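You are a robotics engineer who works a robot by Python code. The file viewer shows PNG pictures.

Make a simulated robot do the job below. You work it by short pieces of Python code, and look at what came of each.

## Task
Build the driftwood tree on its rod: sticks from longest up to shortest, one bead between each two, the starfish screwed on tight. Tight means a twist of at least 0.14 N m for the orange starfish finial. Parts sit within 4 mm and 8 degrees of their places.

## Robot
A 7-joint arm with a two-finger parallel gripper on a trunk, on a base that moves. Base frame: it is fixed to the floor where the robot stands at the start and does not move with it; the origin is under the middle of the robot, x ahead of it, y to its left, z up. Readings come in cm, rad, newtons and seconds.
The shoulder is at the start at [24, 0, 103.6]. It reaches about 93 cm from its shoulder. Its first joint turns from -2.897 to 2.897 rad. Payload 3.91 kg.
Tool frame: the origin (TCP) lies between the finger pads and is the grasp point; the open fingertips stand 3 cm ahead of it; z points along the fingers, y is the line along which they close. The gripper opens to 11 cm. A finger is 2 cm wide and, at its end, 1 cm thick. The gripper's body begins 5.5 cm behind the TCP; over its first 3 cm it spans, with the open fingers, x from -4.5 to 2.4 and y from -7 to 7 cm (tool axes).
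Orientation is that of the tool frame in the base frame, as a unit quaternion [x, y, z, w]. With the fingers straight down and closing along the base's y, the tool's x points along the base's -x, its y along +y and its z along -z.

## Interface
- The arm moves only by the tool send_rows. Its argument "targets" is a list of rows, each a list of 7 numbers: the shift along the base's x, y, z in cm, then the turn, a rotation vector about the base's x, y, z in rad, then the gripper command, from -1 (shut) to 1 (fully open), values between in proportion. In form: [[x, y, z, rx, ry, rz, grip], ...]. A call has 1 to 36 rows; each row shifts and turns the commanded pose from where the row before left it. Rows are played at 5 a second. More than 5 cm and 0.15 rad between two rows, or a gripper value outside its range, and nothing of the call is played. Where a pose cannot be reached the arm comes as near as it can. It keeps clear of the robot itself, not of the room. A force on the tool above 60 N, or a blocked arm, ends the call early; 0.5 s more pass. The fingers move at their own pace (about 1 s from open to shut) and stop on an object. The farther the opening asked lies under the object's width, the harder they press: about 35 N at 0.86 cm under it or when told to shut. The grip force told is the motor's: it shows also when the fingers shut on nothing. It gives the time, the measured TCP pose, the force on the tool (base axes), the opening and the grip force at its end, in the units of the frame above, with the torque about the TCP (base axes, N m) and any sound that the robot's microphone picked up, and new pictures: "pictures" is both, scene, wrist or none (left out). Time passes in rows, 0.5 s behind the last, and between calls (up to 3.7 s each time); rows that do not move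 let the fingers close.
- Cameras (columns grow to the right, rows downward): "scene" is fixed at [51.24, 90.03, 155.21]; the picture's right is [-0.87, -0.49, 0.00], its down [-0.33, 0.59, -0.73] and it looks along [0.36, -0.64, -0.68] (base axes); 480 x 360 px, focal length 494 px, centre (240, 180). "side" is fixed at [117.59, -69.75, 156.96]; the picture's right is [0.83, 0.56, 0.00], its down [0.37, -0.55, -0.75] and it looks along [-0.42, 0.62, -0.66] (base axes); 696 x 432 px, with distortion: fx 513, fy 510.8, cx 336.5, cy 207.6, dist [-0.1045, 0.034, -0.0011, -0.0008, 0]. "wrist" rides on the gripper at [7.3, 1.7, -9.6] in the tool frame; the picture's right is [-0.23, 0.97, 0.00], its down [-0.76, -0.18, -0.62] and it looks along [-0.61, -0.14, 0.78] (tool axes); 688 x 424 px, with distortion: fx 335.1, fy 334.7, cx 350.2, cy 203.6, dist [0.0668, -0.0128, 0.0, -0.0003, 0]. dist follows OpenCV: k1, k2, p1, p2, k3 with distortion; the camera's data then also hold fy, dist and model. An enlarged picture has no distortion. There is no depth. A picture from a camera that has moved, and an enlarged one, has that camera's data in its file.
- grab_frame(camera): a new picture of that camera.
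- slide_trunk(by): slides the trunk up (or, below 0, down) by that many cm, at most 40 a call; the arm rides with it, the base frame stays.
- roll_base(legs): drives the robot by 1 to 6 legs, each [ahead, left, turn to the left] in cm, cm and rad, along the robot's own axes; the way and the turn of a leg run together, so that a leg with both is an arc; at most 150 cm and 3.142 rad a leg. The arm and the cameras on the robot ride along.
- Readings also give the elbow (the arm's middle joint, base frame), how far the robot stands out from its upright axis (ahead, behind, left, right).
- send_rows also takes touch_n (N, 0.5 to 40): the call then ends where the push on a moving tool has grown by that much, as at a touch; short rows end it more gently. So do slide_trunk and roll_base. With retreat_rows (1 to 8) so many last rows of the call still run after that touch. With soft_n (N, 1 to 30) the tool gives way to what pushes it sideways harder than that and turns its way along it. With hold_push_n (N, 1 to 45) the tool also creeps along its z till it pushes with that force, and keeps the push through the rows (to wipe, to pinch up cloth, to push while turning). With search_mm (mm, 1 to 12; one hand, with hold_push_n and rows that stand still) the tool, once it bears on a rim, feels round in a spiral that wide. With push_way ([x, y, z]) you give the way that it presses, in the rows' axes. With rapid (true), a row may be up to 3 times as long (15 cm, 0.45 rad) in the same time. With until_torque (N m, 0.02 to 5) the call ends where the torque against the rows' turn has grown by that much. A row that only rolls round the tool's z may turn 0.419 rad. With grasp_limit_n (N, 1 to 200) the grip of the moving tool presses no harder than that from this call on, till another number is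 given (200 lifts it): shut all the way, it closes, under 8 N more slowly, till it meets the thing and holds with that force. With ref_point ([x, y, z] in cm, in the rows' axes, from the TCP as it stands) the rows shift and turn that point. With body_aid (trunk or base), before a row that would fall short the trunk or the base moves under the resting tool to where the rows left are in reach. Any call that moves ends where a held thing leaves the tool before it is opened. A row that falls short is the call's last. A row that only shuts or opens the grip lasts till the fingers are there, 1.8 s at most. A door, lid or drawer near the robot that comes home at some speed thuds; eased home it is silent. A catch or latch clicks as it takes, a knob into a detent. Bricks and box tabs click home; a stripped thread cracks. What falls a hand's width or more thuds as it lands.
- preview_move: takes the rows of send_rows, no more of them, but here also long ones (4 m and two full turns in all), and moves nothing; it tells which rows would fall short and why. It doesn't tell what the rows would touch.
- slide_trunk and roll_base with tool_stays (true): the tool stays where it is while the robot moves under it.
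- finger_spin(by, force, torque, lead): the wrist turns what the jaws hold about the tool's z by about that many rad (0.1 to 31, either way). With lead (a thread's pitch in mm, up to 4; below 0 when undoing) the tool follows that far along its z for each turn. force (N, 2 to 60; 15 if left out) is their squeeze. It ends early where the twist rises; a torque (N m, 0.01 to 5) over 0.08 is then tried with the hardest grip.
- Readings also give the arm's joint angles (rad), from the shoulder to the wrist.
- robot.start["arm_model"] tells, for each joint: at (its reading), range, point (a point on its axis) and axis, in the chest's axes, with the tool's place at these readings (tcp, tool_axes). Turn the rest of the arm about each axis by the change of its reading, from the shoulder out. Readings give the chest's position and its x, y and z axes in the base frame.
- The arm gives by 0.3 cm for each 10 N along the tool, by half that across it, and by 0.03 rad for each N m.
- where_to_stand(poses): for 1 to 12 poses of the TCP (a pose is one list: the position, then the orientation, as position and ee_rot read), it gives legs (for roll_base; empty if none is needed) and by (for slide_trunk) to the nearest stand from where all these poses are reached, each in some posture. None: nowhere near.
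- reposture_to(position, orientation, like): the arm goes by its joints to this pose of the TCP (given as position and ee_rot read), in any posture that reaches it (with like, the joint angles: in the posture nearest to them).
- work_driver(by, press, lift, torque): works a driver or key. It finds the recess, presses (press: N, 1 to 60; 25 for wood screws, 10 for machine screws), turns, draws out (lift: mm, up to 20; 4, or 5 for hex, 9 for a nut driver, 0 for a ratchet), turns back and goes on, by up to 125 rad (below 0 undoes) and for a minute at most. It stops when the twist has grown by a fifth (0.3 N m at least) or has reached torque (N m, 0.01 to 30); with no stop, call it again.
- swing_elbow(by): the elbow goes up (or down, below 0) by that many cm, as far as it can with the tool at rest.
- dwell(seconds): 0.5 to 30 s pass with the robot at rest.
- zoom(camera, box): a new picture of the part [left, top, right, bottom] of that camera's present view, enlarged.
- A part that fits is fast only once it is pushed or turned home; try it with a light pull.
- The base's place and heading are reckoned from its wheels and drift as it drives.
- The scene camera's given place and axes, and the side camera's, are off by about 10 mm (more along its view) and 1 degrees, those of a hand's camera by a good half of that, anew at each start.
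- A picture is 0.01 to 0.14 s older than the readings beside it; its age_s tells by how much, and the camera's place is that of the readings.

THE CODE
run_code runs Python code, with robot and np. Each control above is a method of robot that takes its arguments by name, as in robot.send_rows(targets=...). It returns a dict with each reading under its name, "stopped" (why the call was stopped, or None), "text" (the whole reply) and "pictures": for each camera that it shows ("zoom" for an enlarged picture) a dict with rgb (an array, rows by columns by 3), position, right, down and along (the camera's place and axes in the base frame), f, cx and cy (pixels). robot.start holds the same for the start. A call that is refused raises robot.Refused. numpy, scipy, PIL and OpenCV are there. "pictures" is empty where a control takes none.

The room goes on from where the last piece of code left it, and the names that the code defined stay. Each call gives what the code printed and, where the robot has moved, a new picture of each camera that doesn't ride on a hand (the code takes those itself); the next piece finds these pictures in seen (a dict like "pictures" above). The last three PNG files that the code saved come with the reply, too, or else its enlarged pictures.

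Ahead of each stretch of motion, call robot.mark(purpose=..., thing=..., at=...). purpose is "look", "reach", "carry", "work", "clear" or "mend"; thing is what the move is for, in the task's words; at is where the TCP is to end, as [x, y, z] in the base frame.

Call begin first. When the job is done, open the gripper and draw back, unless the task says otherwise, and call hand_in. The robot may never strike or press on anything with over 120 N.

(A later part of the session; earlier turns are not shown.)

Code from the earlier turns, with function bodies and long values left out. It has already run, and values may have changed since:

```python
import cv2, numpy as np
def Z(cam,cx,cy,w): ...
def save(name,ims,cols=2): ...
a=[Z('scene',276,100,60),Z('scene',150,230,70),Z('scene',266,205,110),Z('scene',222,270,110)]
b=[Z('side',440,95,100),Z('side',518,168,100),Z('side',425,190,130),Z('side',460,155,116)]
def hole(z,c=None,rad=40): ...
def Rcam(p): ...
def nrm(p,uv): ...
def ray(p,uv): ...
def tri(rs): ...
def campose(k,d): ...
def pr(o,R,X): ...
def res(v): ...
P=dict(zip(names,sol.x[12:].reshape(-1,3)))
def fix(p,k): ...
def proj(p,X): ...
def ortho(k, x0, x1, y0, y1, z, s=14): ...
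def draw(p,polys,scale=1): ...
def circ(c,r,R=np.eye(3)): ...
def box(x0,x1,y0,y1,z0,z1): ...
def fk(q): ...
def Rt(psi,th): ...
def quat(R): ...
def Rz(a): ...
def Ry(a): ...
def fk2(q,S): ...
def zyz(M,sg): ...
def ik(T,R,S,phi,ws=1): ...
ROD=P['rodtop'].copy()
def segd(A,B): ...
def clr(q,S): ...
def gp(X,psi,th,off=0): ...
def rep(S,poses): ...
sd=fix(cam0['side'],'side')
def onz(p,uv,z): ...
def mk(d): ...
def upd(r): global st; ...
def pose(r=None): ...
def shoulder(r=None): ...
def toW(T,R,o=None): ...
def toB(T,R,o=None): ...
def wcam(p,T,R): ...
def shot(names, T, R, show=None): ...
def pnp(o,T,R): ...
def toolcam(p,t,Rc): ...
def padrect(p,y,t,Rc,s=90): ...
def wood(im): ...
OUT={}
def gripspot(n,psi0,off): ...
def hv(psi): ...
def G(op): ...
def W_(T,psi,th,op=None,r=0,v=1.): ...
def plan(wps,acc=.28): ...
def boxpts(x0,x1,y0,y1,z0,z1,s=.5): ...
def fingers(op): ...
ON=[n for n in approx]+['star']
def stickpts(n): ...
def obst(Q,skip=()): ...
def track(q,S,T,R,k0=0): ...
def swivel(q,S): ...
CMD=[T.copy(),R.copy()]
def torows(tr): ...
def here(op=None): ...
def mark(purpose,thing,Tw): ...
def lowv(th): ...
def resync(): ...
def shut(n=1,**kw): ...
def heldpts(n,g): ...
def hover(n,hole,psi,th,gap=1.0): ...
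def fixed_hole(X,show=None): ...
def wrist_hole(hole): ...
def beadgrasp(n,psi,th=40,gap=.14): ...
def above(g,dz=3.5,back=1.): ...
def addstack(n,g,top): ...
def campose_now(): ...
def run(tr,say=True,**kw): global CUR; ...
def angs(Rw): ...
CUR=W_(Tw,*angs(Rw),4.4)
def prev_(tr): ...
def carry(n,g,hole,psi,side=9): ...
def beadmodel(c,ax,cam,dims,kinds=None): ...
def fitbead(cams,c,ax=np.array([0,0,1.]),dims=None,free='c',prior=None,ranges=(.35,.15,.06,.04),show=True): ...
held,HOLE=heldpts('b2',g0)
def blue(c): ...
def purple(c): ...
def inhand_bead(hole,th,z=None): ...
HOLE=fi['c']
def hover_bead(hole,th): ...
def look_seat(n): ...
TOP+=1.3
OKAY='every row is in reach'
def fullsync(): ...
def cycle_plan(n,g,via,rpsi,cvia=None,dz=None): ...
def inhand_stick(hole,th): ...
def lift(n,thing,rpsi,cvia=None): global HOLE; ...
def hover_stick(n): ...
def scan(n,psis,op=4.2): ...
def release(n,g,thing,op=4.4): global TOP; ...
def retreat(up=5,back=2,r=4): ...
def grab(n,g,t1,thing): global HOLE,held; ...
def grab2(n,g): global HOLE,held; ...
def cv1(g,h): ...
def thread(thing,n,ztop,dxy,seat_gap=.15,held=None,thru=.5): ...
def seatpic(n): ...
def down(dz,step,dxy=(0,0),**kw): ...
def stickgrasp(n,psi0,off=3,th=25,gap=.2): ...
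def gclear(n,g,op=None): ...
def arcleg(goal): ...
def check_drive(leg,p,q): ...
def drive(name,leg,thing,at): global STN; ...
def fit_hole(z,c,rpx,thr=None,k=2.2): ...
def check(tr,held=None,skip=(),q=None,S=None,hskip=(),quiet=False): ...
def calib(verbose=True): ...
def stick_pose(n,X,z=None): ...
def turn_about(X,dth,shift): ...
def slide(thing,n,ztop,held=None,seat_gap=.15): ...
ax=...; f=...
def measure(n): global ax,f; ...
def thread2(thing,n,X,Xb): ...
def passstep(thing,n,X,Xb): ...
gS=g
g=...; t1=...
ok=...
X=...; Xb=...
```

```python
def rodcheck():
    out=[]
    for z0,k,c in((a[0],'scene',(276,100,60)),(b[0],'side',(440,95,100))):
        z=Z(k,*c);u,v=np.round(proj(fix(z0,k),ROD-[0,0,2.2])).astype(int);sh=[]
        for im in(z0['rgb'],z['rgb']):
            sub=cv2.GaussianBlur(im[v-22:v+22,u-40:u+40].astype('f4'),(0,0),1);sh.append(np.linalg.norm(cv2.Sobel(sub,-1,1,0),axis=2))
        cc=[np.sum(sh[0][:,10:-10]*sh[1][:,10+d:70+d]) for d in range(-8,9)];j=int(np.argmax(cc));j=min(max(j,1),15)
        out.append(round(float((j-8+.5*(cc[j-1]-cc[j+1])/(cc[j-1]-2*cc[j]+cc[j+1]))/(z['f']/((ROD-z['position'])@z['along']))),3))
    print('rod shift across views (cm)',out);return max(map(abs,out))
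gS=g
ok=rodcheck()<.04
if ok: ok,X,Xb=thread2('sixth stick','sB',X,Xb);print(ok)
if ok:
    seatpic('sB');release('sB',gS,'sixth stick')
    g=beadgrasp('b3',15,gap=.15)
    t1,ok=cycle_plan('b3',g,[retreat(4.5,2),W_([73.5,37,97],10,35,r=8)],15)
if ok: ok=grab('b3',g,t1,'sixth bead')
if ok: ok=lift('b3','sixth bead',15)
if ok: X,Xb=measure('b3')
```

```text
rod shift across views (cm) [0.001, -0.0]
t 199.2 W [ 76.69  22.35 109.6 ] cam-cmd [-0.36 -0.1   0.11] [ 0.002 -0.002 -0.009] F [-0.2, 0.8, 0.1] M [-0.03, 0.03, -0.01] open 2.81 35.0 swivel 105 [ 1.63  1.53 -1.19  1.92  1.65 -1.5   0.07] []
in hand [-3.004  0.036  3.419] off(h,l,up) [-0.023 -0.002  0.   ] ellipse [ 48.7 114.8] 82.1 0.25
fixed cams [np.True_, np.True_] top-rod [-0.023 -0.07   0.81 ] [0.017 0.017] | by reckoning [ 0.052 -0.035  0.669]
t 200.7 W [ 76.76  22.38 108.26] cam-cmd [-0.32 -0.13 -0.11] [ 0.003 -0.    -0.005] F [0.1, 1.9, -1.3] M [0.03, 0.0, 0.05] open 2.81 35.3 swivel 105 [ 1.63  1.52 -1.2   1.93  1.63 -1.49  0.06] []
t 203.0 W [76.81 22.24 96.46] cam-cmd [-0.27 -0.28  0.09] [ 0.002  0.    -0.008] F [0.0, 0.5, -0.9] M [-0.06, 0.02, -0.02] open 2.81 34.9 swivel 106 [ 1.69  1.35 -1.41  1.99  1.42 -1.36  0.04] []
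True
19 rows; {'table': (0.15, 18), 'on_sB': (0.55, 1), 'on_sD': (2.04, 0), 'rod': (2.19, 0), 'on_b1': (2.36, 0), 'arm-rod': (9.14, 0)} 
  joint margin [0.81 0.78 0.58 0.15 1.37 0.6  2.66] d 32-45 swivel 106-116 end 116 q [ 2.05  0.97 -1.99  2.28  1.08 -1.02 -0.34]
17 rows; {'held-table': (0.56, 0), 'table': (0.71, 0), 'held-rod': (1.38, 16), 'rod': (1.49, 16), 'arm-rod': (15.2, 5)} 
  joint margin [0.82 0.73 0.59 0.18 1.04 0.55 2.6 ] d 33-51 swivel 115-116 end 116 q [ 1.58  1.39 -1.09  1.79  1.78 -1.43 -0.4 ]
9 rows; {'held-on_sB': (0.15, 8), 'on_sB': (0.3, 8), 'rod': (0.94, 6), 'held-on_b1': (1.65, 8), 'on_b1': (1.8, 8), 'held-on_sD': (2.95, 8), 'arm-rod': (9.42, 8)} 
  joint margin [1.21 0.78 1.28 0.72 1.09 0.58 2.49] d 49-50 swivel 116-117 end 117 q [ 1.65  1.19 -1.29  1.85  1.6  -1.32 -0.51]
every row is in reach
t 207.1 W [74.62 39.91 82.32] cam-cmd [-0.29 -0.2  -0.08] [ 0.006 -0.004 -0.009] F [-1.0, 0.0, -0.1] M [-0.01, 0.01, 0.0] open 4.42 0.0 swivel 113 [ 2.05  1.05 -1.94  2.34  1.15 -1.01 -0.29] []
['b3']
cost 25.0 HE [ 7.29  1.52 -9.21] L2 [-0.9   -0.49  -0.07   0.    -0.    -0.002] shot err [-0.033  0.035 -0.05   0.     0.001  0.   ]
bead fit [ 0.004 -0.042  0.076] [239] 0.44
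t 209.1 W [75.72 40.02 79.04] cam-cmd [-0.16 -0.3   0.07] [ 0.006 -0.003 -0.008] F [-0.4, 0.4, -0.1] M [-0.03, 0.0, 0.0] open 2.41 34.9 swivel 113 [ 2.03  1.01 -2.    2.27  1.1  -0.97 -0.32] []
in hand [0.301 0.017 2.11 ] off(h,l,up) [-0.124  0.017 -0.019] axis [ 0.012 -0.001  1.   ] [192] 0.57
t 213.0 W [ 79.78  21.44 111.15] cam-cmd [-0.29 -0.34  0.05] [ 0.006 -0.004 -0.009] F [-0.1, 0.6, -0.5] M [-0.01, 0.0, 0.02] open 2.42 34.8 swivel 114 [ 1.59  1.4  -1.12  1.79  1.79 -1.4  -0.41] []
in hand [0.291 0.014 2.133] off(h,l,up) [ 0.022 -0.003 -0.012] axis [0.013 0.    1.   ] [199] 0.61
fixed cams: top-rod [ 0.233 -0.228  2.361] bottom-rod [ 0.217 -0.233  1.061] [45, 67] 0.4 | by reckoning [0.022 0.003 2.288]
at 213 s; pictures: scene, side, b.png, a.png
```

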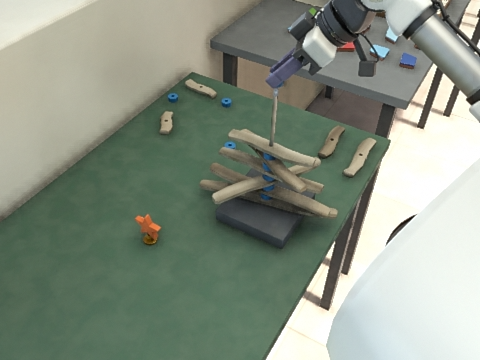

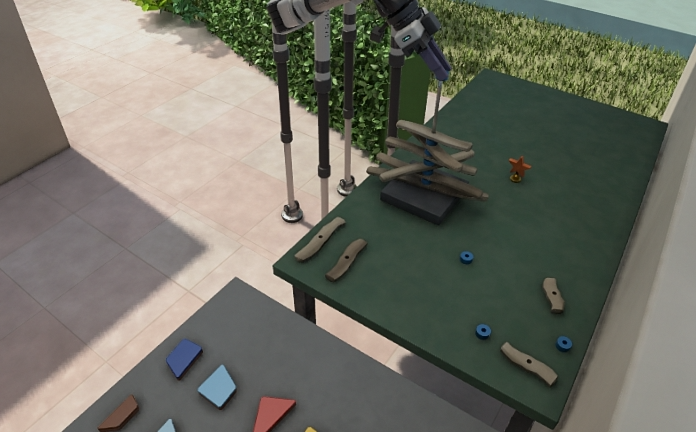

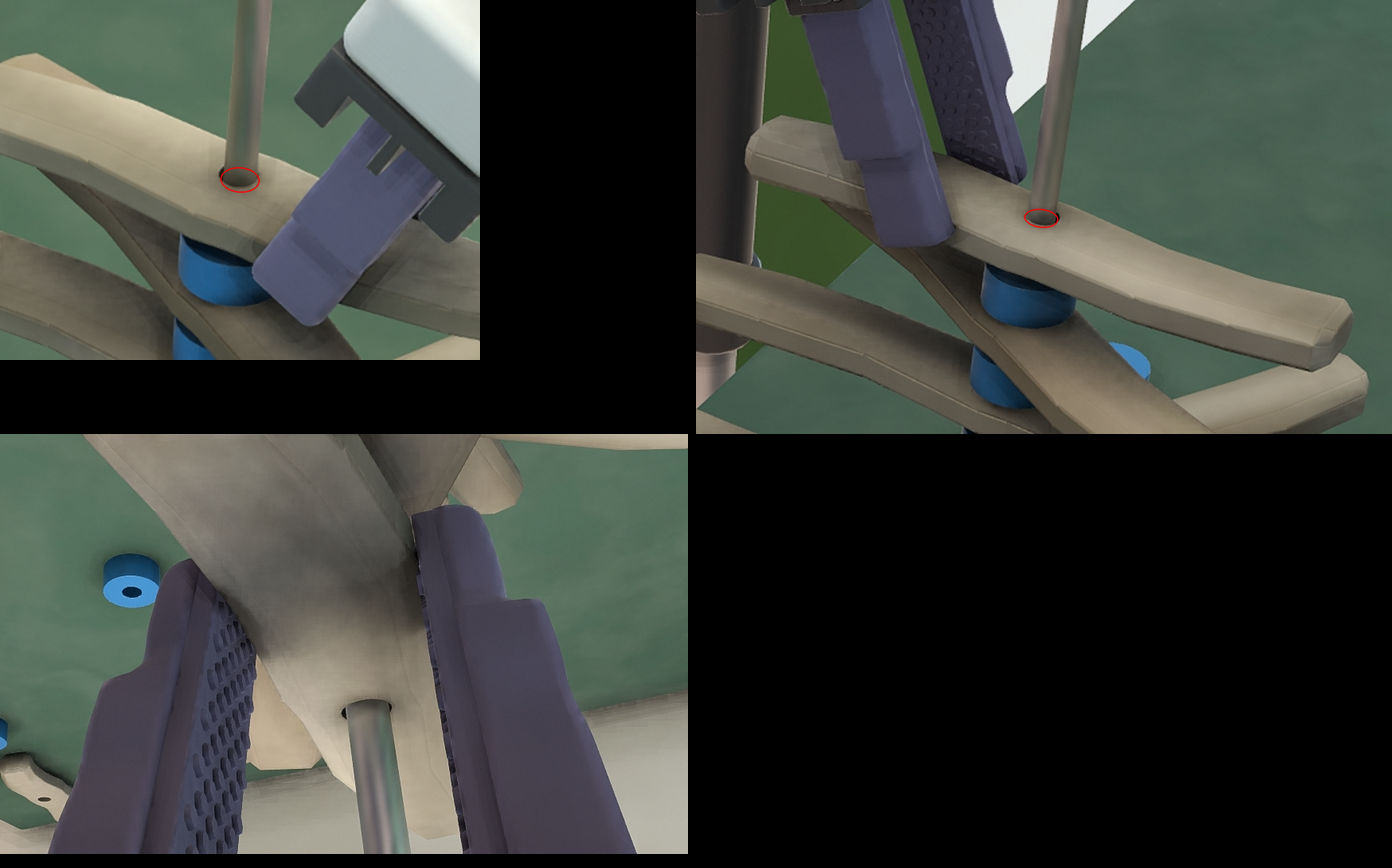

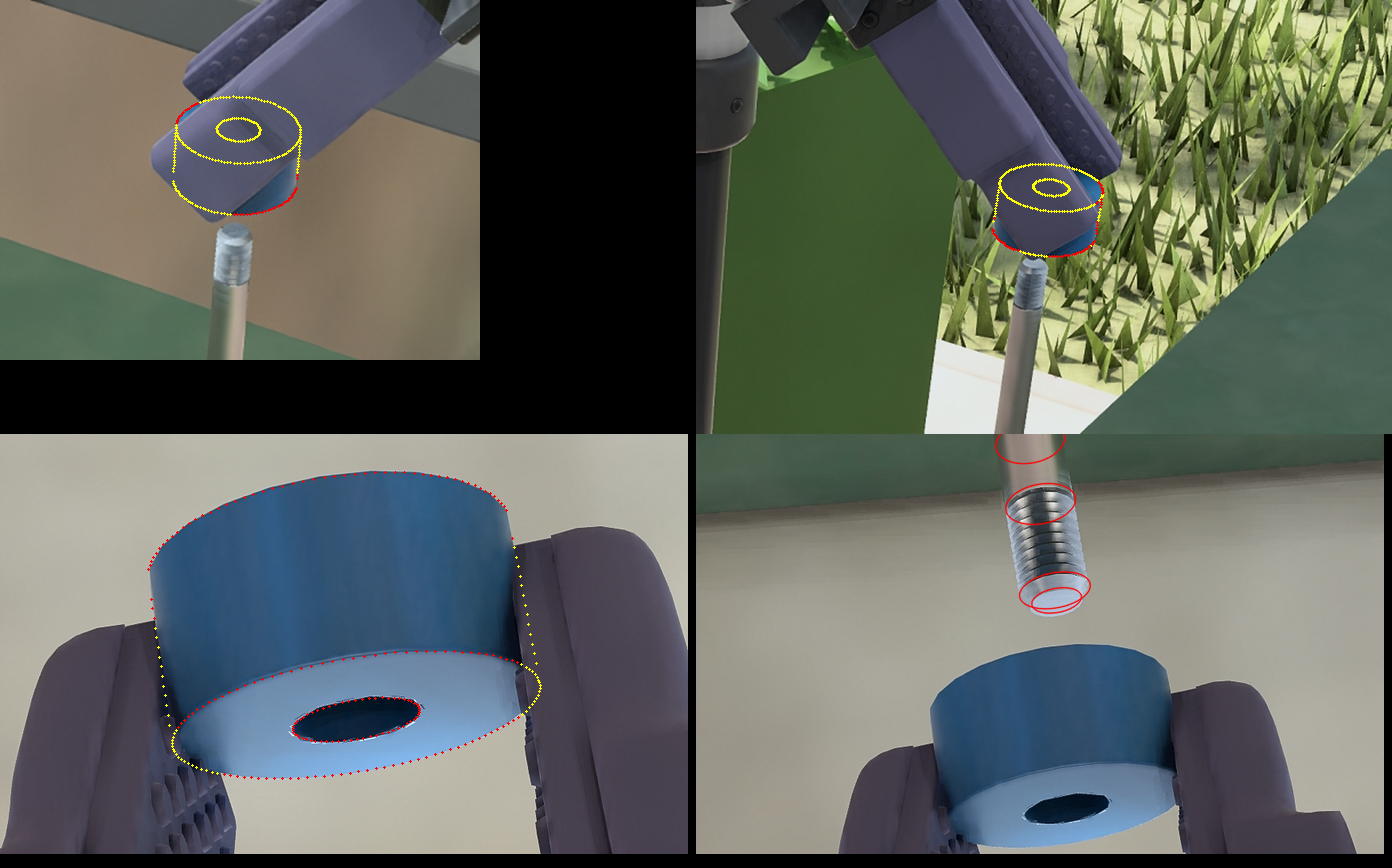

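```python
gS=g
ok,X,Xb=thread2('sixth bead','b3',X,Xb);print(ok)
if ok: seatpic('b3');release('b3',gS,'sixth bead')
ims=[]
for n,psi in(('sH',92),('sG',95),('sJ',-5),('sI',-58)):
    s=40;hh=np.arange(9,-9,-1/s);ll=np.arange(3.6,-3.6,-1/s);Hh,Ll=np.meshgrid(hh,ll,indexing='ij')
    Gd=P[n]+Hh[...,None]*hv(psi)+Ll[...,None]*hv(psi+90)-[0,0,.45];z=fix(Z('side',*proj(sd,P[n]),130),'side');uv=proj(z,Gd)-.5
    im=cv2.remap(z['rgb'],uv[...,0].astype('f4'),uv[...,1].astype('f4'),cv2.INTER_LINEAR)
    u=OUT[n]@Rz(np.radians(psi))[:2,:2];cv2.polylines(im,[np.c_[(3.6-u[:,1])*s,(9-u[:,0])*s].astype(np.int32)],True,(255,0,0),1)
    for h in range(-4,5): cv2.line(im,(0,(9-h)*s),(25,(9-h)*s),(255,255,0),1)
    ims.append(im);print(n,[(o_,np.round(gripspot(n,psi,o_),1).tolist()) for o_ in(1,1.5,2,2.5,3)])
save('a.png',ims,4)
```

```text
t 214.5 W [ 79.66  21.7  109.24] cam-cmd [-0.19 -0.32 -0.05] [ 0.004 -0.004 -0.008] F [0.1, -0.9, 0.0] M [0.01, -0.02, -0.03] open 2.42 34.8 swivel 115 [ 1.6   1.37 -1.14  1.82  1.76 -1.39 -0.41] []
in hand [0.289 0.014 2.137] off(h,l,up) [ 0.026 -0.003 -0.013] axis [0.013 0.001 1.   ] [196] 0.65
fixed cams: top-rod [0.006 0.099 0.512] bottom-rod [-0.01   0.093 -0.788] [49, 69] 0.3 | by reckoning [-0.191  0.236  0.476]
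t 216.0 W [ 79.67  21.64 108.34] cam-cmd [-0.19 -0.29  0.06] [ 0.006 -0.004 -0.007] F [0.4, -0.1, -0.9] M [-0.02, 0.0, -0.03] open 2.42 35.2 swivel 115 [ 1.61  1.35 -1.15  1.82  1.75 -1.39 -0.42] []
t 217.9 W [79.59 21.7  97.82] cam-cmd [-0.27 -0.23  0.05] [ 0.004 -0.003 -0.009] F [-0.4, 0.4, 0.9] M [-0.01, 0.01, 0.02] open 2.42 34.9 swivel 116 [ 1.67  1.19 -1.31  1.85  1.61 -1.29 -0.51] []
True
sH [(1, [92.0, -0.0, 2.9, 4.7]), (1.5, [93.0, 0.0, 2.9, 4.8]), (2, [94.0, 0.0, 2.9, 1.1]), (2.5, [95.0, 0.1, 2.9, -4.2]), (3, [92.0, -0.1, 2.9, -5.7])]
sG [(1, [97.0, -0.0, 3.0, 9.7]), (1.5, [99.0, 0.0, 2.9, 7.3]), (2, [97.0, -0.0, 2.8, 2.2]), (2.5, [95.0, -0.1, 2.8, -3.7]), (3, [92.0, -0.3, 2.8, -2.7])]
sJ [(1, [2.0, 0.1, 3.4, 7.1]), (1.5, [2.0, 0.1, 3.3, 5.0]), (2, [-2.0, -0.0, 3.3, 8.4]), (2.5, [-8.0, -0.2, 3.3, 16.7]), (3, [-13.0, -0.4, 3.2, 18.4])]
sI [(1, [-51.0, 0.0, 3.0, -1.5]), (1.5, [-55.0, -0.0, 3.0, -4.9]), (2, [-64.0, -0.3, 3.1, 5.8]), (2.5, [-72.0, -0.6, 3.0, 16.4]), (3, [-76.0, -0.8, 2.9, 23.2])]
at 219 s; pictures: scene, side, b.png, a.png
```

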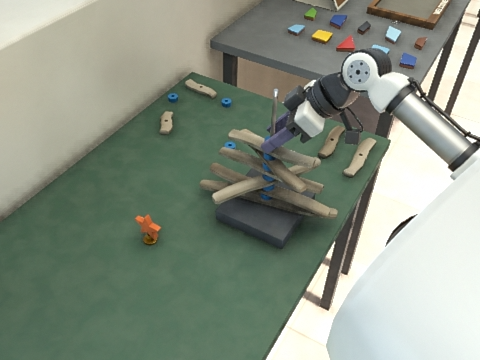

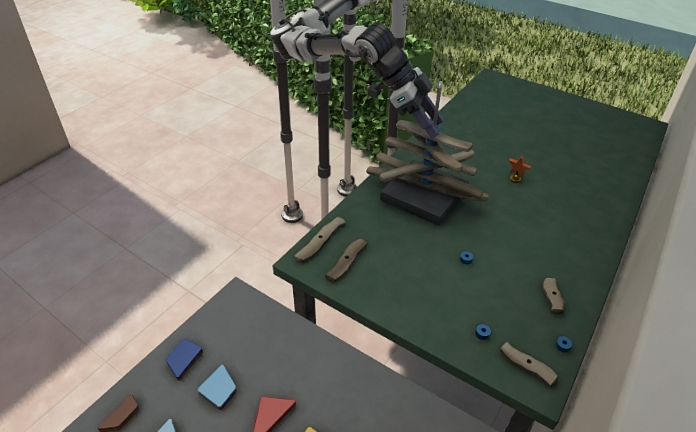

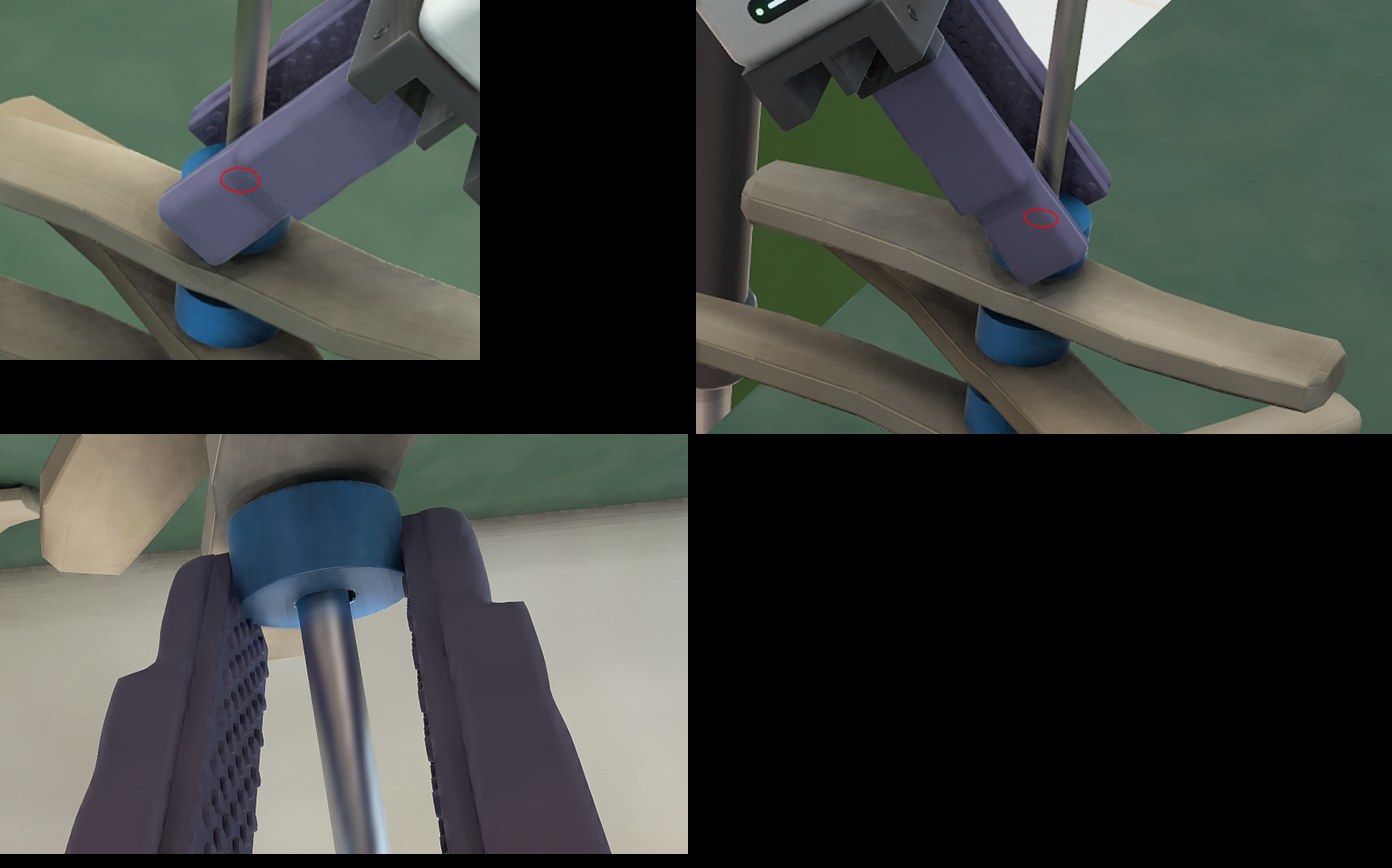

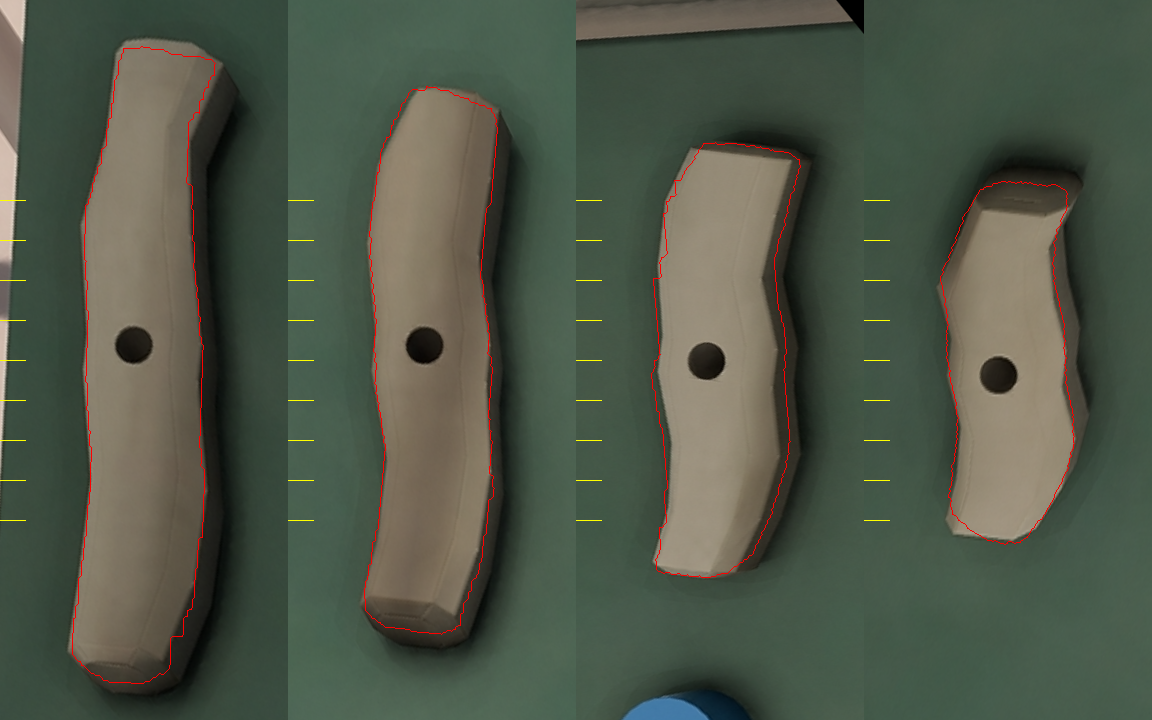

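```python
tr=plan([here(),W_(CUR['T']+[0,0,3.5]-4.5*hv(15),17,38,r=3),W_([73,19,102],35,30)]);q,best,jm=check(tr);pv=prev_(tr);print(pv)
hd=st['robot x, y, heading'][2];goal=np.array([42.5,2.5])-24*hv(np.degrees(hd))[:2]
leg=arcleg([*goal,hd]);print(leg);c,end=check_drive(leg,tr[-1],q)
if pv==OKAY and c>3:
    mark('clear','sixth bead',tr[-1]['T']);run(tr)
    r=drive('R2',leg,'seventh stick',end)
    o=shot(ON[:-1],*CMD,'b.png');print(list(o));calib();fullsync();print(CUR,toW(shoulder(),np.eye(3))[0])
```

```text
10 rows; {'on_b3': (0.66, 0), 'on_sB': (0.83, 0), 'rod': (1.39, 0), 'on_b1': (2.25, 0), 'arm-rod': (9.94, 0)} 
  joint margin [1.15 0.81 1.26 0.71 1.05 0.4  2.09] d 49-53 swivel 112-116 end 112 q [ 1.66  1.35 -1.24  1.69  1.81 -1.61 -0.91]
every row is in reach
[16.90464888290583, -57.93189220314581, 0.0]
{'on_sB': 4.4, 'rod': 5.7, 'on_b3': 6.2, 'on_b1': 8.7} end [ 69.3 -41.2 102. ]
t 221.1 W [ 72.83  18.78 101.99] cam-cmd [-0.17 -0.22 -0.01] [ 0.004 -0.002 -0.008] F [-0.5, 0.4, 0.3] M [-0.03, 0.03, -0.02] open 4.4 0.1 swivel 112 [ 1.66  1.34 -1.24  1.69  1.82 -1.61 -0.91] []
None [21.02  11.22  -0.349] turn -0.0 pred-cam [ 0.3   0.21 -0.07] pred-read [ 0.17  0.04 -0.11]
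['sG', 'sJ', 'b5', 'b9']
cost 25.5 HE [ 7.29  1.52 -9.21] R2 [-0.592 -0.416 -0.038 -0.    -0.    -0.004] shot err [ 0.002  0.001  0.022  0.001 -0.003 -0.001]
{'T': array([ 69.64996844, -40.90398509, 102.03588796]), 'psi': np.float64(34.86189279496314), 'th': np.float64(29.992473628346456), 'op': 4.4, 'r': 0, 'v': 1.0} [ 42.87962906   2.72200887 115.24366984]
at 226 s; pictures: scene, side, b.png
```

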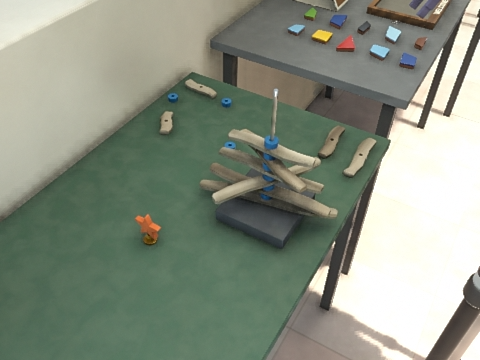

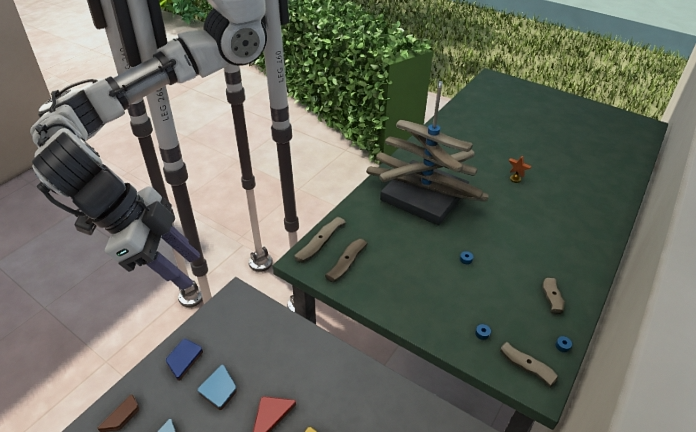

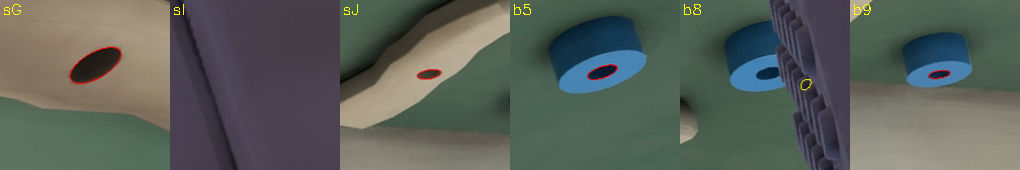

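```python
g=stickgrasp('sH',92,3);print(g)
def cvH(g,h): return [W_(g['T']+[1,0,8],g['psi'],g['th'],r=6),W_([80,1,108],72,25,r=9),W_(h['T']+[1,-7,4],h['psi']+5,25,r=6)]
t1,ok=cycle_plan('sH',g,[W_([70,-16,92],84,25,g['op'],r=8)],45,cvH)
if ok: ok=grab('sH',g,t1,'seventh stick')
if ok: ok=lift('sH','seventh stick',45,cvH)
if ok: X,Xb=measure('sH')
```

```text
{'T': array([69.3929038 , -8.91269781, 79.15154162]), 'psi': np.float64(92.0), 'th': 25, 'op': np.float64(5.14185776923351), 'r': 0, 'v': 1.0}
19 rows; {'table': (0.2, 18), 'sG': (2.99, 18), 'arm-rod': (34.88, 18)} 
  joint margin [1.19 0.82 0.67 0.29 1.05 0.35 1.75] d 37-53 swivel 110-112 end 111 q [ 1.59  1.06 -1.89  2.23  1.39 -1.52 -1.25]
18 rows; {'held-table': (0.59, 0), 'table': (0.79, 0), 'held-rod': (1.44, 17), 'rod': (2.66, 17), 'arm-rod': (19.53, 17)} 
  joint margin [1.28 0.38 0.69 0.22 1.02 0.37 1.76] d 35-38 swivel 88-114 end 88 q [ 0.53  1.77 -1.18  2.34  1.69 -1.38  0.76]
8 rows; {'held-on_b3': (0.19, 7), 'on_b3': (1.43, 7), 'held-on_sB': (1.46, 7), 'on_sB': (1.66, 7), 'rod': (1.67, 6), 'held-on_b1': (2.96, 7), 'arm-rod': (10.19, 7)} 
  joint margin [2.33 0.4  1.06 0.13 1.18 0.63 2.17] d 31-34 swivel 87-88 end 87 q [ 0.53  1.64 -1.51  2.44  1.35 -1.25  0.83]
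every row is in reach
t 229.5 W [ 69.38 -10.3   83.63] cam-cmd [-0.04 -0.39 -0.02] [ 0.008  0.002 -0.012] F [-0.3, -0.2, -0.2] M [0.02, -0.02, -0.01] open 5.09 0.1 swivel 111 [ 1.58  1.11 -1.76  2.28  1.52 -1.58 -1.2 ] []
['sG', 'sH']
cost 25.8 HE [ 7.3   1.53 -9.21] R2 [-0.566 -0.481 -0.05  -0.    -0.    -0.005] shot err [ 0.003 -0.035 -0.029 -0.001  0.    -0.   ]
t 231.9 W [69.22 -9.16 79.19] cam-cmd [-0.17 -0.28  0.01] [ 0.007 -0.    -0.006] F [-0.2, -0.2, -0.7] M [-0.03, -0.02, 0.01] open 2.88 35.4 swivel 111 [ 1.6   1.06 -1.87  2.25  1.42 -1.53 -1.24] []
in hand [-2.661  0.062  3.28 ] off(h,l,up) [-0.025  0.012  0.   ] ellipse [ 50.8 116.3] 82.4 0.26
t 236.0 W [ 78.41  19.21 111.29] cam-cmd [-0.1  -0.14 -0.05] [ 0.004 -0.001 -0.004] F [-0.2, -0.5, -0.3] M [-0.03, 0.04, 0.0] open 2.89 34.9 swivel 85 [ 0.55  1.82 -1.17  2.34  1.73 -1.34  0.75] []
in hand [-2.652  0.064  3.275] off(h,l,up) [-0.01   0.002 -0.   ] ellipse [ 50.6 116.4] 82.6 0.25
fixed cams [np.True_, np.True_] top-rod [-0.287  0.103  2.461] [0.017 0.017] | by reckoning [-0.009 -0.006  2.5  ]
at 236 s; pictures: scene, side, a.png
```

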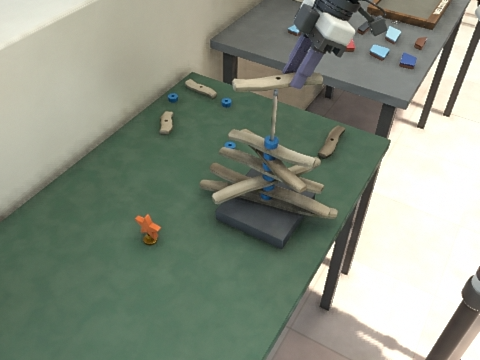

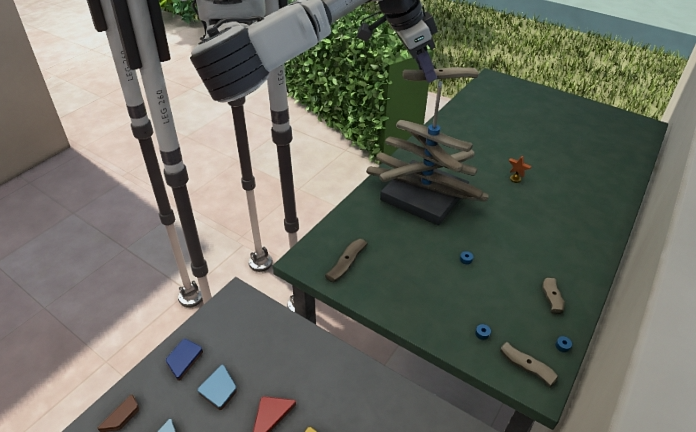

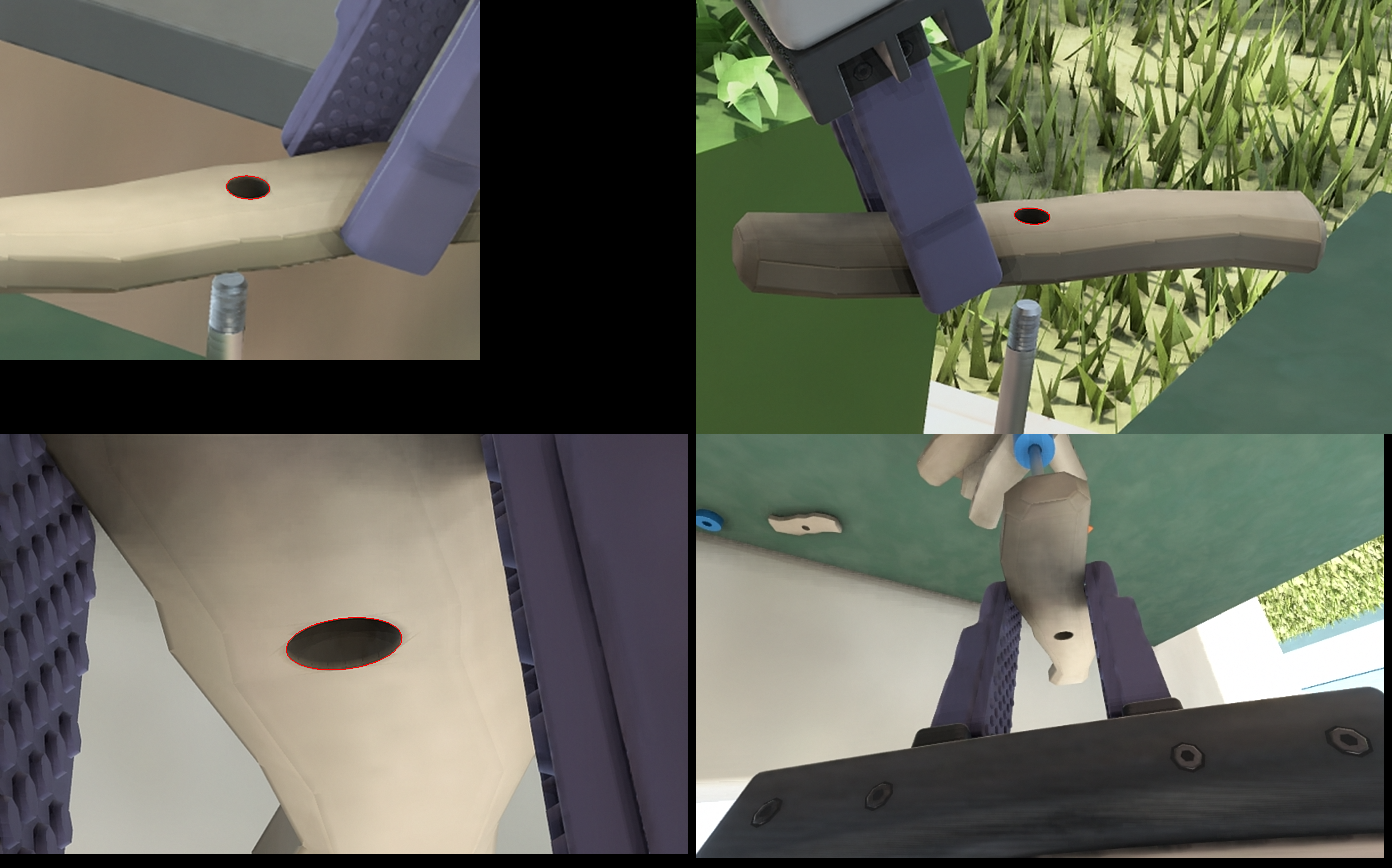

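```python
gS=g
ok,X,Xb=thread2('seventh stick','sH',X,Xb);print(ok)
if ok:
    seatpic('sH');release('sH',gS,'seventh stick')
    g=beadgrasp('b5',40,gap=.15)
    def cv5(g,h): return [W_(g['T']+[0,0,11],g['psi'],g['th'],r=8),W_(h['T']+[7,-7,4],h['psi'],40,r=8)]
    t1,ok=cycle_plan('b5',g,[retreat(4,2.5),W_([84,9,103],44,31,r=6),W_([96,5,94],41,38,r=7)],52,cv5)
if ok: ok=grab('b5',g,t1,'seventh bead')
if ok: ok=lift('b5','seventh bead',52,cv5)
if ok: X,Xb=measure('b5')
```

```text
t 237.3 W [ 78.71  18.92 109.64] cam-cmd [-0.09 -0.33  0.01] [ 0.003 -0.002 -0.005] F [0.1, 0.9, -0.8] M [0.01, 0.06, 0.01] open 2.89 34.8 swivel 85 [ 0.56  1.8  -1.21  2.35  1.69 -1.32  0.75] []
in hand [-2.652  0.064  3.275] off(h,l,up) [-0.01   0.002  0.   ] ellipse [ 50.6 116.3] 82.6 0.25
fixed cams [np.True_, np.True_] top-rod [ 0.007 -0.029  0.834] [0.015 0.015] | by reckoning [ 0.279 -0.108  0.789]
STOPPED stopped in row 6: the force on the tool changed by as much as was asked; the commanded pos
t 239.1 W [ 78.67  19.08 109.14] cam-cmd [-0.12 -0.2  -0.  ] [ 0.002 -0.002 -0.003] F [-1.2, -1.7, -1.1] M [-0.05, 0.02, -0.01] open 2.89 35.3 swivel 85 [ 0.55  1.79 -1.23  2.36  1.67 -1.32  0.76] []
in hand [-2.928  0.007  3.404] off(h,l,up) [ 0.295 -0.055 -0.   ] ellipse [ 54.9 116.9] 83.5 0.25
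fixed cams [np.True_, np.True_] top-rod [0.01  0.036 0.417] [0.016 0.016] | by reckoning [0.528 0.093 0.3  ]
False
at 239 s; pictures: scene, side, a.png
```

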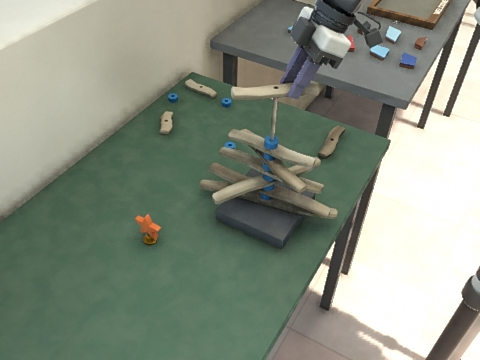

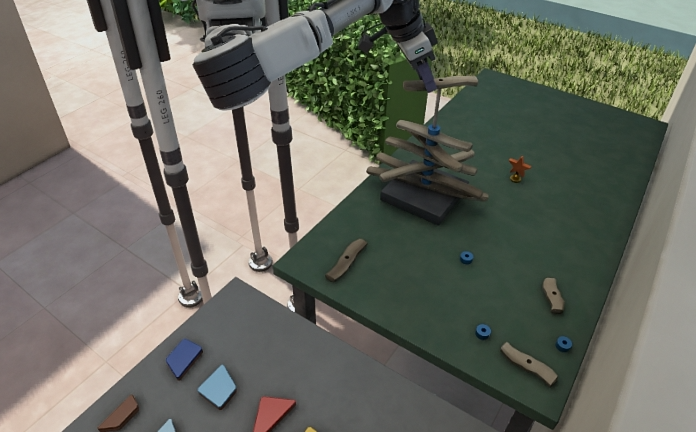

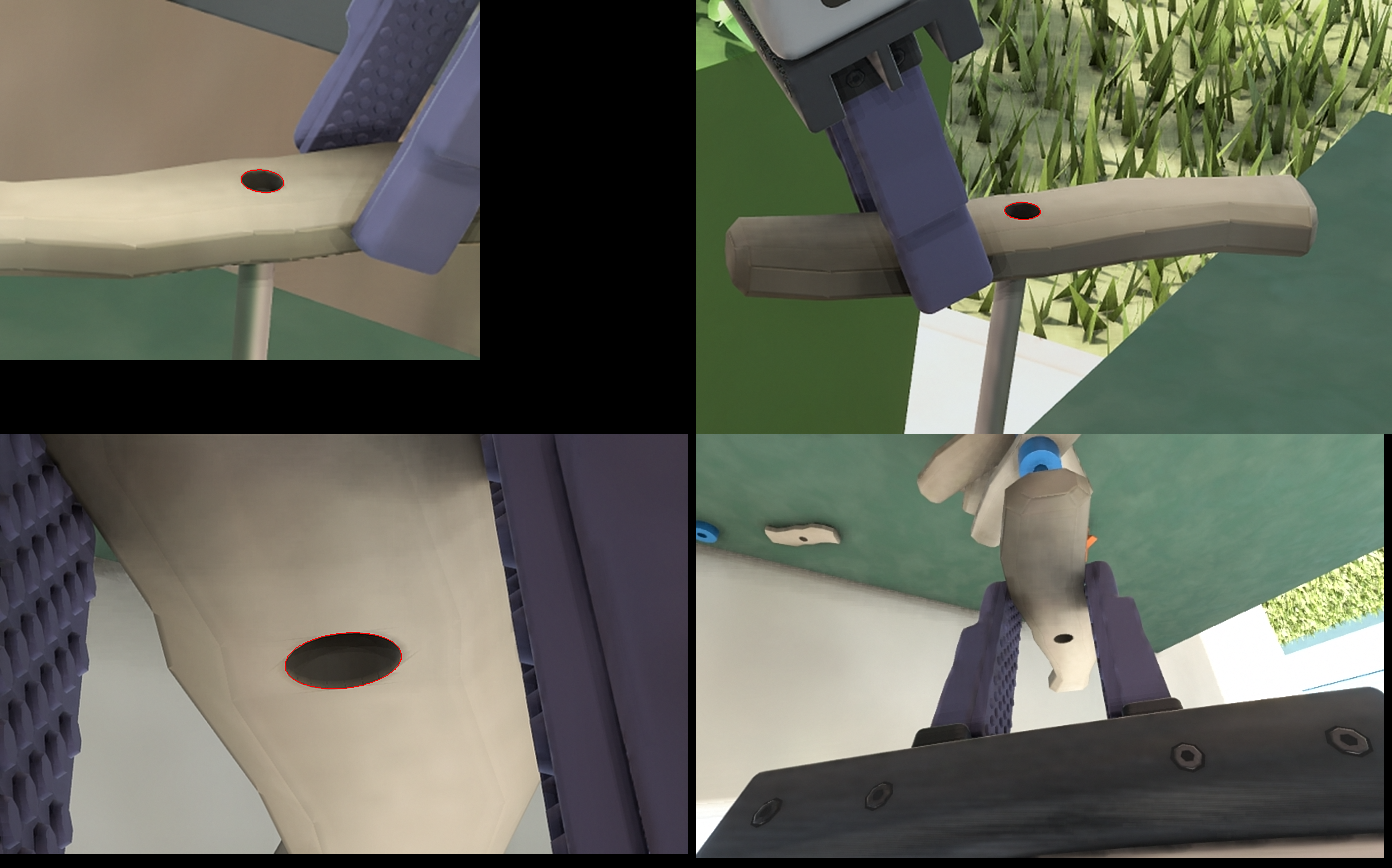

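```python
def passstep(thing,n,X,Xb):
    h=1.5 if n[0]=='s' else 1.3;goal=TOP+h+.15
    e=ROD[:2]-Xb[:2]-(.02*hv(CUR['psi'])[:2] if n[0]=='s' else 0);e=e*(.8 if np.linalg.norm(e)>.03 else 0)
    if np.linalg.norm(e)>.2: return False,X,Xb
    d2=min(Xb[2]-(ROD[2]-1.7),X[2]-goal);T0_=CUR['T'].copy();s=Xb[2]-(ROD[2]-1.13)
    zs_=[z for z in(.03,.5*s,s,s+.09,s+.19,s+.33) if z<d2-.05]+[d2]
    mark('carry',thing,CUR['T']+np.r_[e,goal-X[2]])
    r=run([W_(T0_+[*e,-z],CUR['psi'],CUR['th'],0) for z in zs_],touch_n=4 if n[0]=='s' else 7)
    if r['stopped']: return (False,*measure(n))
    if X[2]-d2-goal>.05: return slide(thing,n,X[2]-d2,held),X,Xb
    return True,X,Xb
p=turn_about(X-[0,0,.75],-2.4,np.array([-.06,-.09,.15]))
mark('mend','seventh stick',p['T']);run([p])
X,Xb=measure('sH')
ok,X,Xb=passstep('seventh stick','sH',X,Xb);print(ok)
```

```text
t 239.8 W [ 78.7   19.02 109.46] cam-cmd [-0.11 -0.25  0.02] [ 0.006 -0.003 -0.003] F [-0.5, 0.2, -0.5] M [-0.02, -0.03, 0.01] open 2.89 35.0 swivel 85 [ 0.53  1.81 -1.22  2.33  1.71 -1.34  0.75] []
in hand [-2.912  0.009  3.384] off(h,l,up) [ 0.271 -0.053  0.   ] ellipse [ 54.9 116.9] 83.5 0.25
fixed cams [np.True_, np.True_] top-rod [-0.015  0.005  0.653] [0.02 0.02] | by reckoning [0.469 0.007 0.445]
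t 241.5 W [ 78.61  18.86 108.74] cam-cmd [-0.2  -0.41  0.15] [ 0.007 -0.003 -0.006] F [-0.4, 0.3, -0.1] M [-0.04, 0.02, 0.03] open 2.89 35.3 swivel 85 [ 0.54  1.8  -1.24  2.34  1.69 -1.34  0.75] []
t 243.3 W [78.7  18.89 99.34] cam-cmd [-0.11 -0.38  0.06] [ 0.005 -0.004 -0.005] F [-0.3, -0.4, 0.0] M [-0.02, 0.0, 0.01] open 2.89 35.4 swivel 85 [ 0.52  1.7  -1.5   2.41  1.42 -1.23  0.82] []
True
at 243 s; pictures: scene, side, a.png
```

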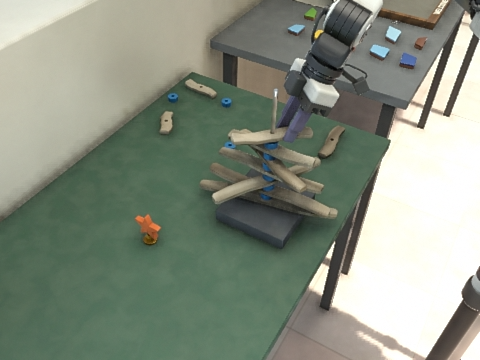

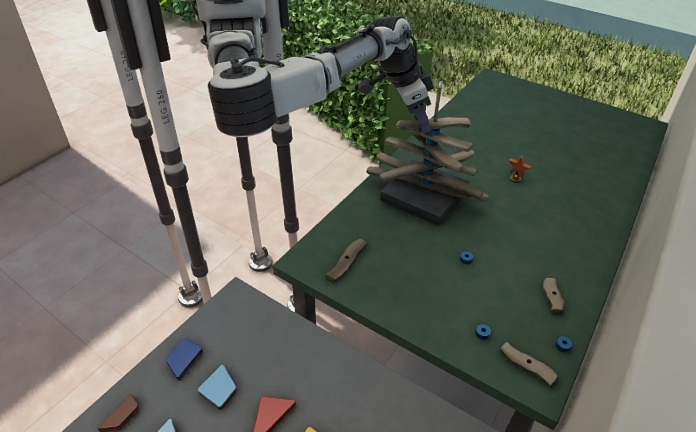

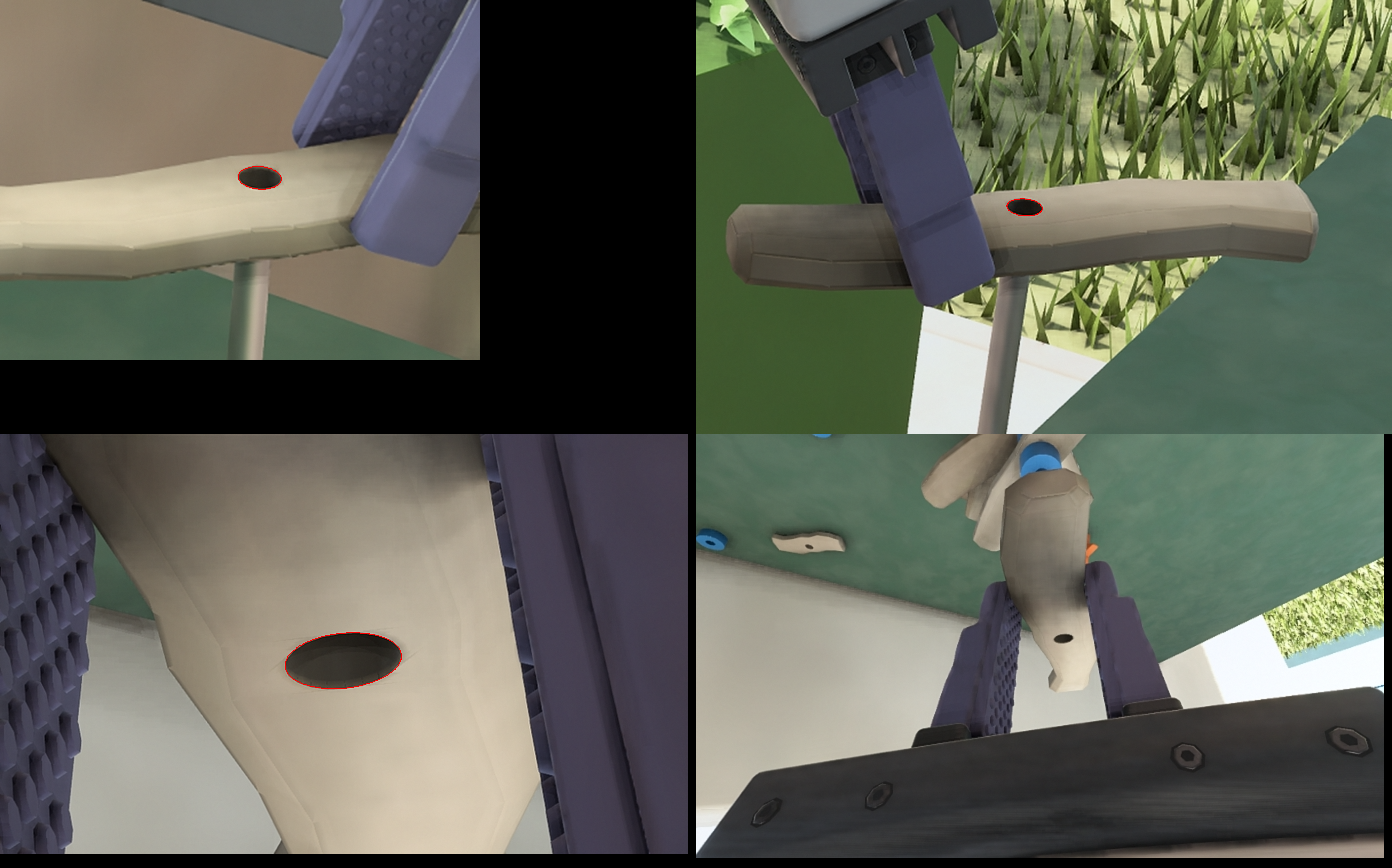

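```python
seatpic('sH');release('sH',gS,'seventh stick')
g=beadgrasp('b5',40,gap=.15)
def cv5(g,h): return [W_(g['T']+[0,0,11],g['psi'],g['th'],r=8),W_(h['T']+[7,-7,4],h['psi'],40,r=8)]
t1,ok=cycle_plan('b5',g,[retreat(4,2.5),W_([84,9,103],44,31,r=6),W_([96,5,94],41,38,r=7)],52,cv5)
if ok: ok=grab('b5',g,t1,'seventh bead')
if ok: ok=lift('b5','seventh bead',52,cv5)
if ok: X,Xb=measure('b5')
```

```text
20 rows; {'table': (0.15, 19), 'on_sH': (0.34, 1), 'rod': (1.55, 0), 'on_b3': (2.06, 0), 'on_sB': (2.12, 0), 'arm-rod': (10.29, 0)} 
  joint margin [2.01 0.44 0.74 0.13 1.32 0.75 2.2 ] d 31-49 swivel 84-100 end 100 q [ 0.75  1.2  -1.82  1.85  1.02 -0.76  0.18]
17 rows; {'held-table': (0.59, 0), 'table': (0.74, 0), 'held-rod': (1.38, 16), 'rod': (1.49, 16), 'arm-rod': (16.75, 5)} 
  joint margin [2.11 0.42 0.75 0.17 1.19 0.85 2.36] d 33-49 swivel 89-99 end 89 q [ 0.61  1.73 -1.22  2.39  1.54 -1.11  0.65]
8 rows; {'held-on_sH': (0.15, 7), 'on_sH': (0.3, 7), 'rod': (0.95, 2), 'held-on_b3': (1.65, 7), 'on_b3': (1.8, 7), 'held-on_sB': (2.95, 7), 'arm-rod': (10.76, 7)} 
  joint margin [2.24 0.44 1.04 0.1  1.34 0.91 2.28] d 31-33 swivel 88-89 end 89 q [ 0.62  1.61 -1.52  2.46  1.19 -1.01  0.72]
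every row is in reach
t 247.4 W [96.66  6.03 82.37] cam-cmd [-0.1  -0.39 -0.03] [ 0.004  0.001 -0.008] F [-0.4, -1.1, -1.2] M [-0.01, 0.0, 0.02] open 4.38 0.0 swivel 99 [ 0.79  1.24 -1.79  1.93  1.06 -0.8   0.21] []
['b5', 'b9']
cost 27.0 HE [ 7.32  1.54 -9.21] R2 [-0.708 -0.401 -0.037 -0.    -0.    -0.002] shot err [-0.047  0.052  0.     0.001  0.002 -0.002]
bead fit [ 0.04  -0.071  0.017] [249] 0.68
t 249.7 W [97.35  6.94 79.14] cam-cmd [-0.22 -0.07  0.23] [ 0.006  0.001 -0.007] F [0.6, 0.9, 0.4] M [0.02, 0.0, 0.03] open 2.58 35.2 swivel 99 [ 0.76  1.2  -1.83  1.85  1.02 -0.75  0.19] []
in hand [0.286 0.017 2.155] off(h,l,up) [-0.084  0.017 -0.044] axis [0.008 0.001 1.   ] [205] 0.6
t 253.4 W [ 80.27  21.1  111.05] cam-cmd [-0.17 -0.06 -0.07] [ 0.007  0.004 -0.007] F [0.6, 0.3, -0.3] M [0.01, 0.01, -0.01] open 2.58 35.3 swivel 88 [ 0.62  1.74 -1.22  2.4   1.53 -1.09  0.66] []
in hand [0.312 0.022 2.11 ] off(h,l,up) [-0.049  0.005  0.018] axis [ 0.012 -0.     1.   ] [205] 0.67
fixed cams: top-rod [-0.025  0.238  2.214] bottom-rod [-0.034  0.227  0.914] [88, 61] 0.27 | by reckoning [-0.034 -0.036  2.318]
at 253 s; pictures: scene, side, b.png, a.png
```

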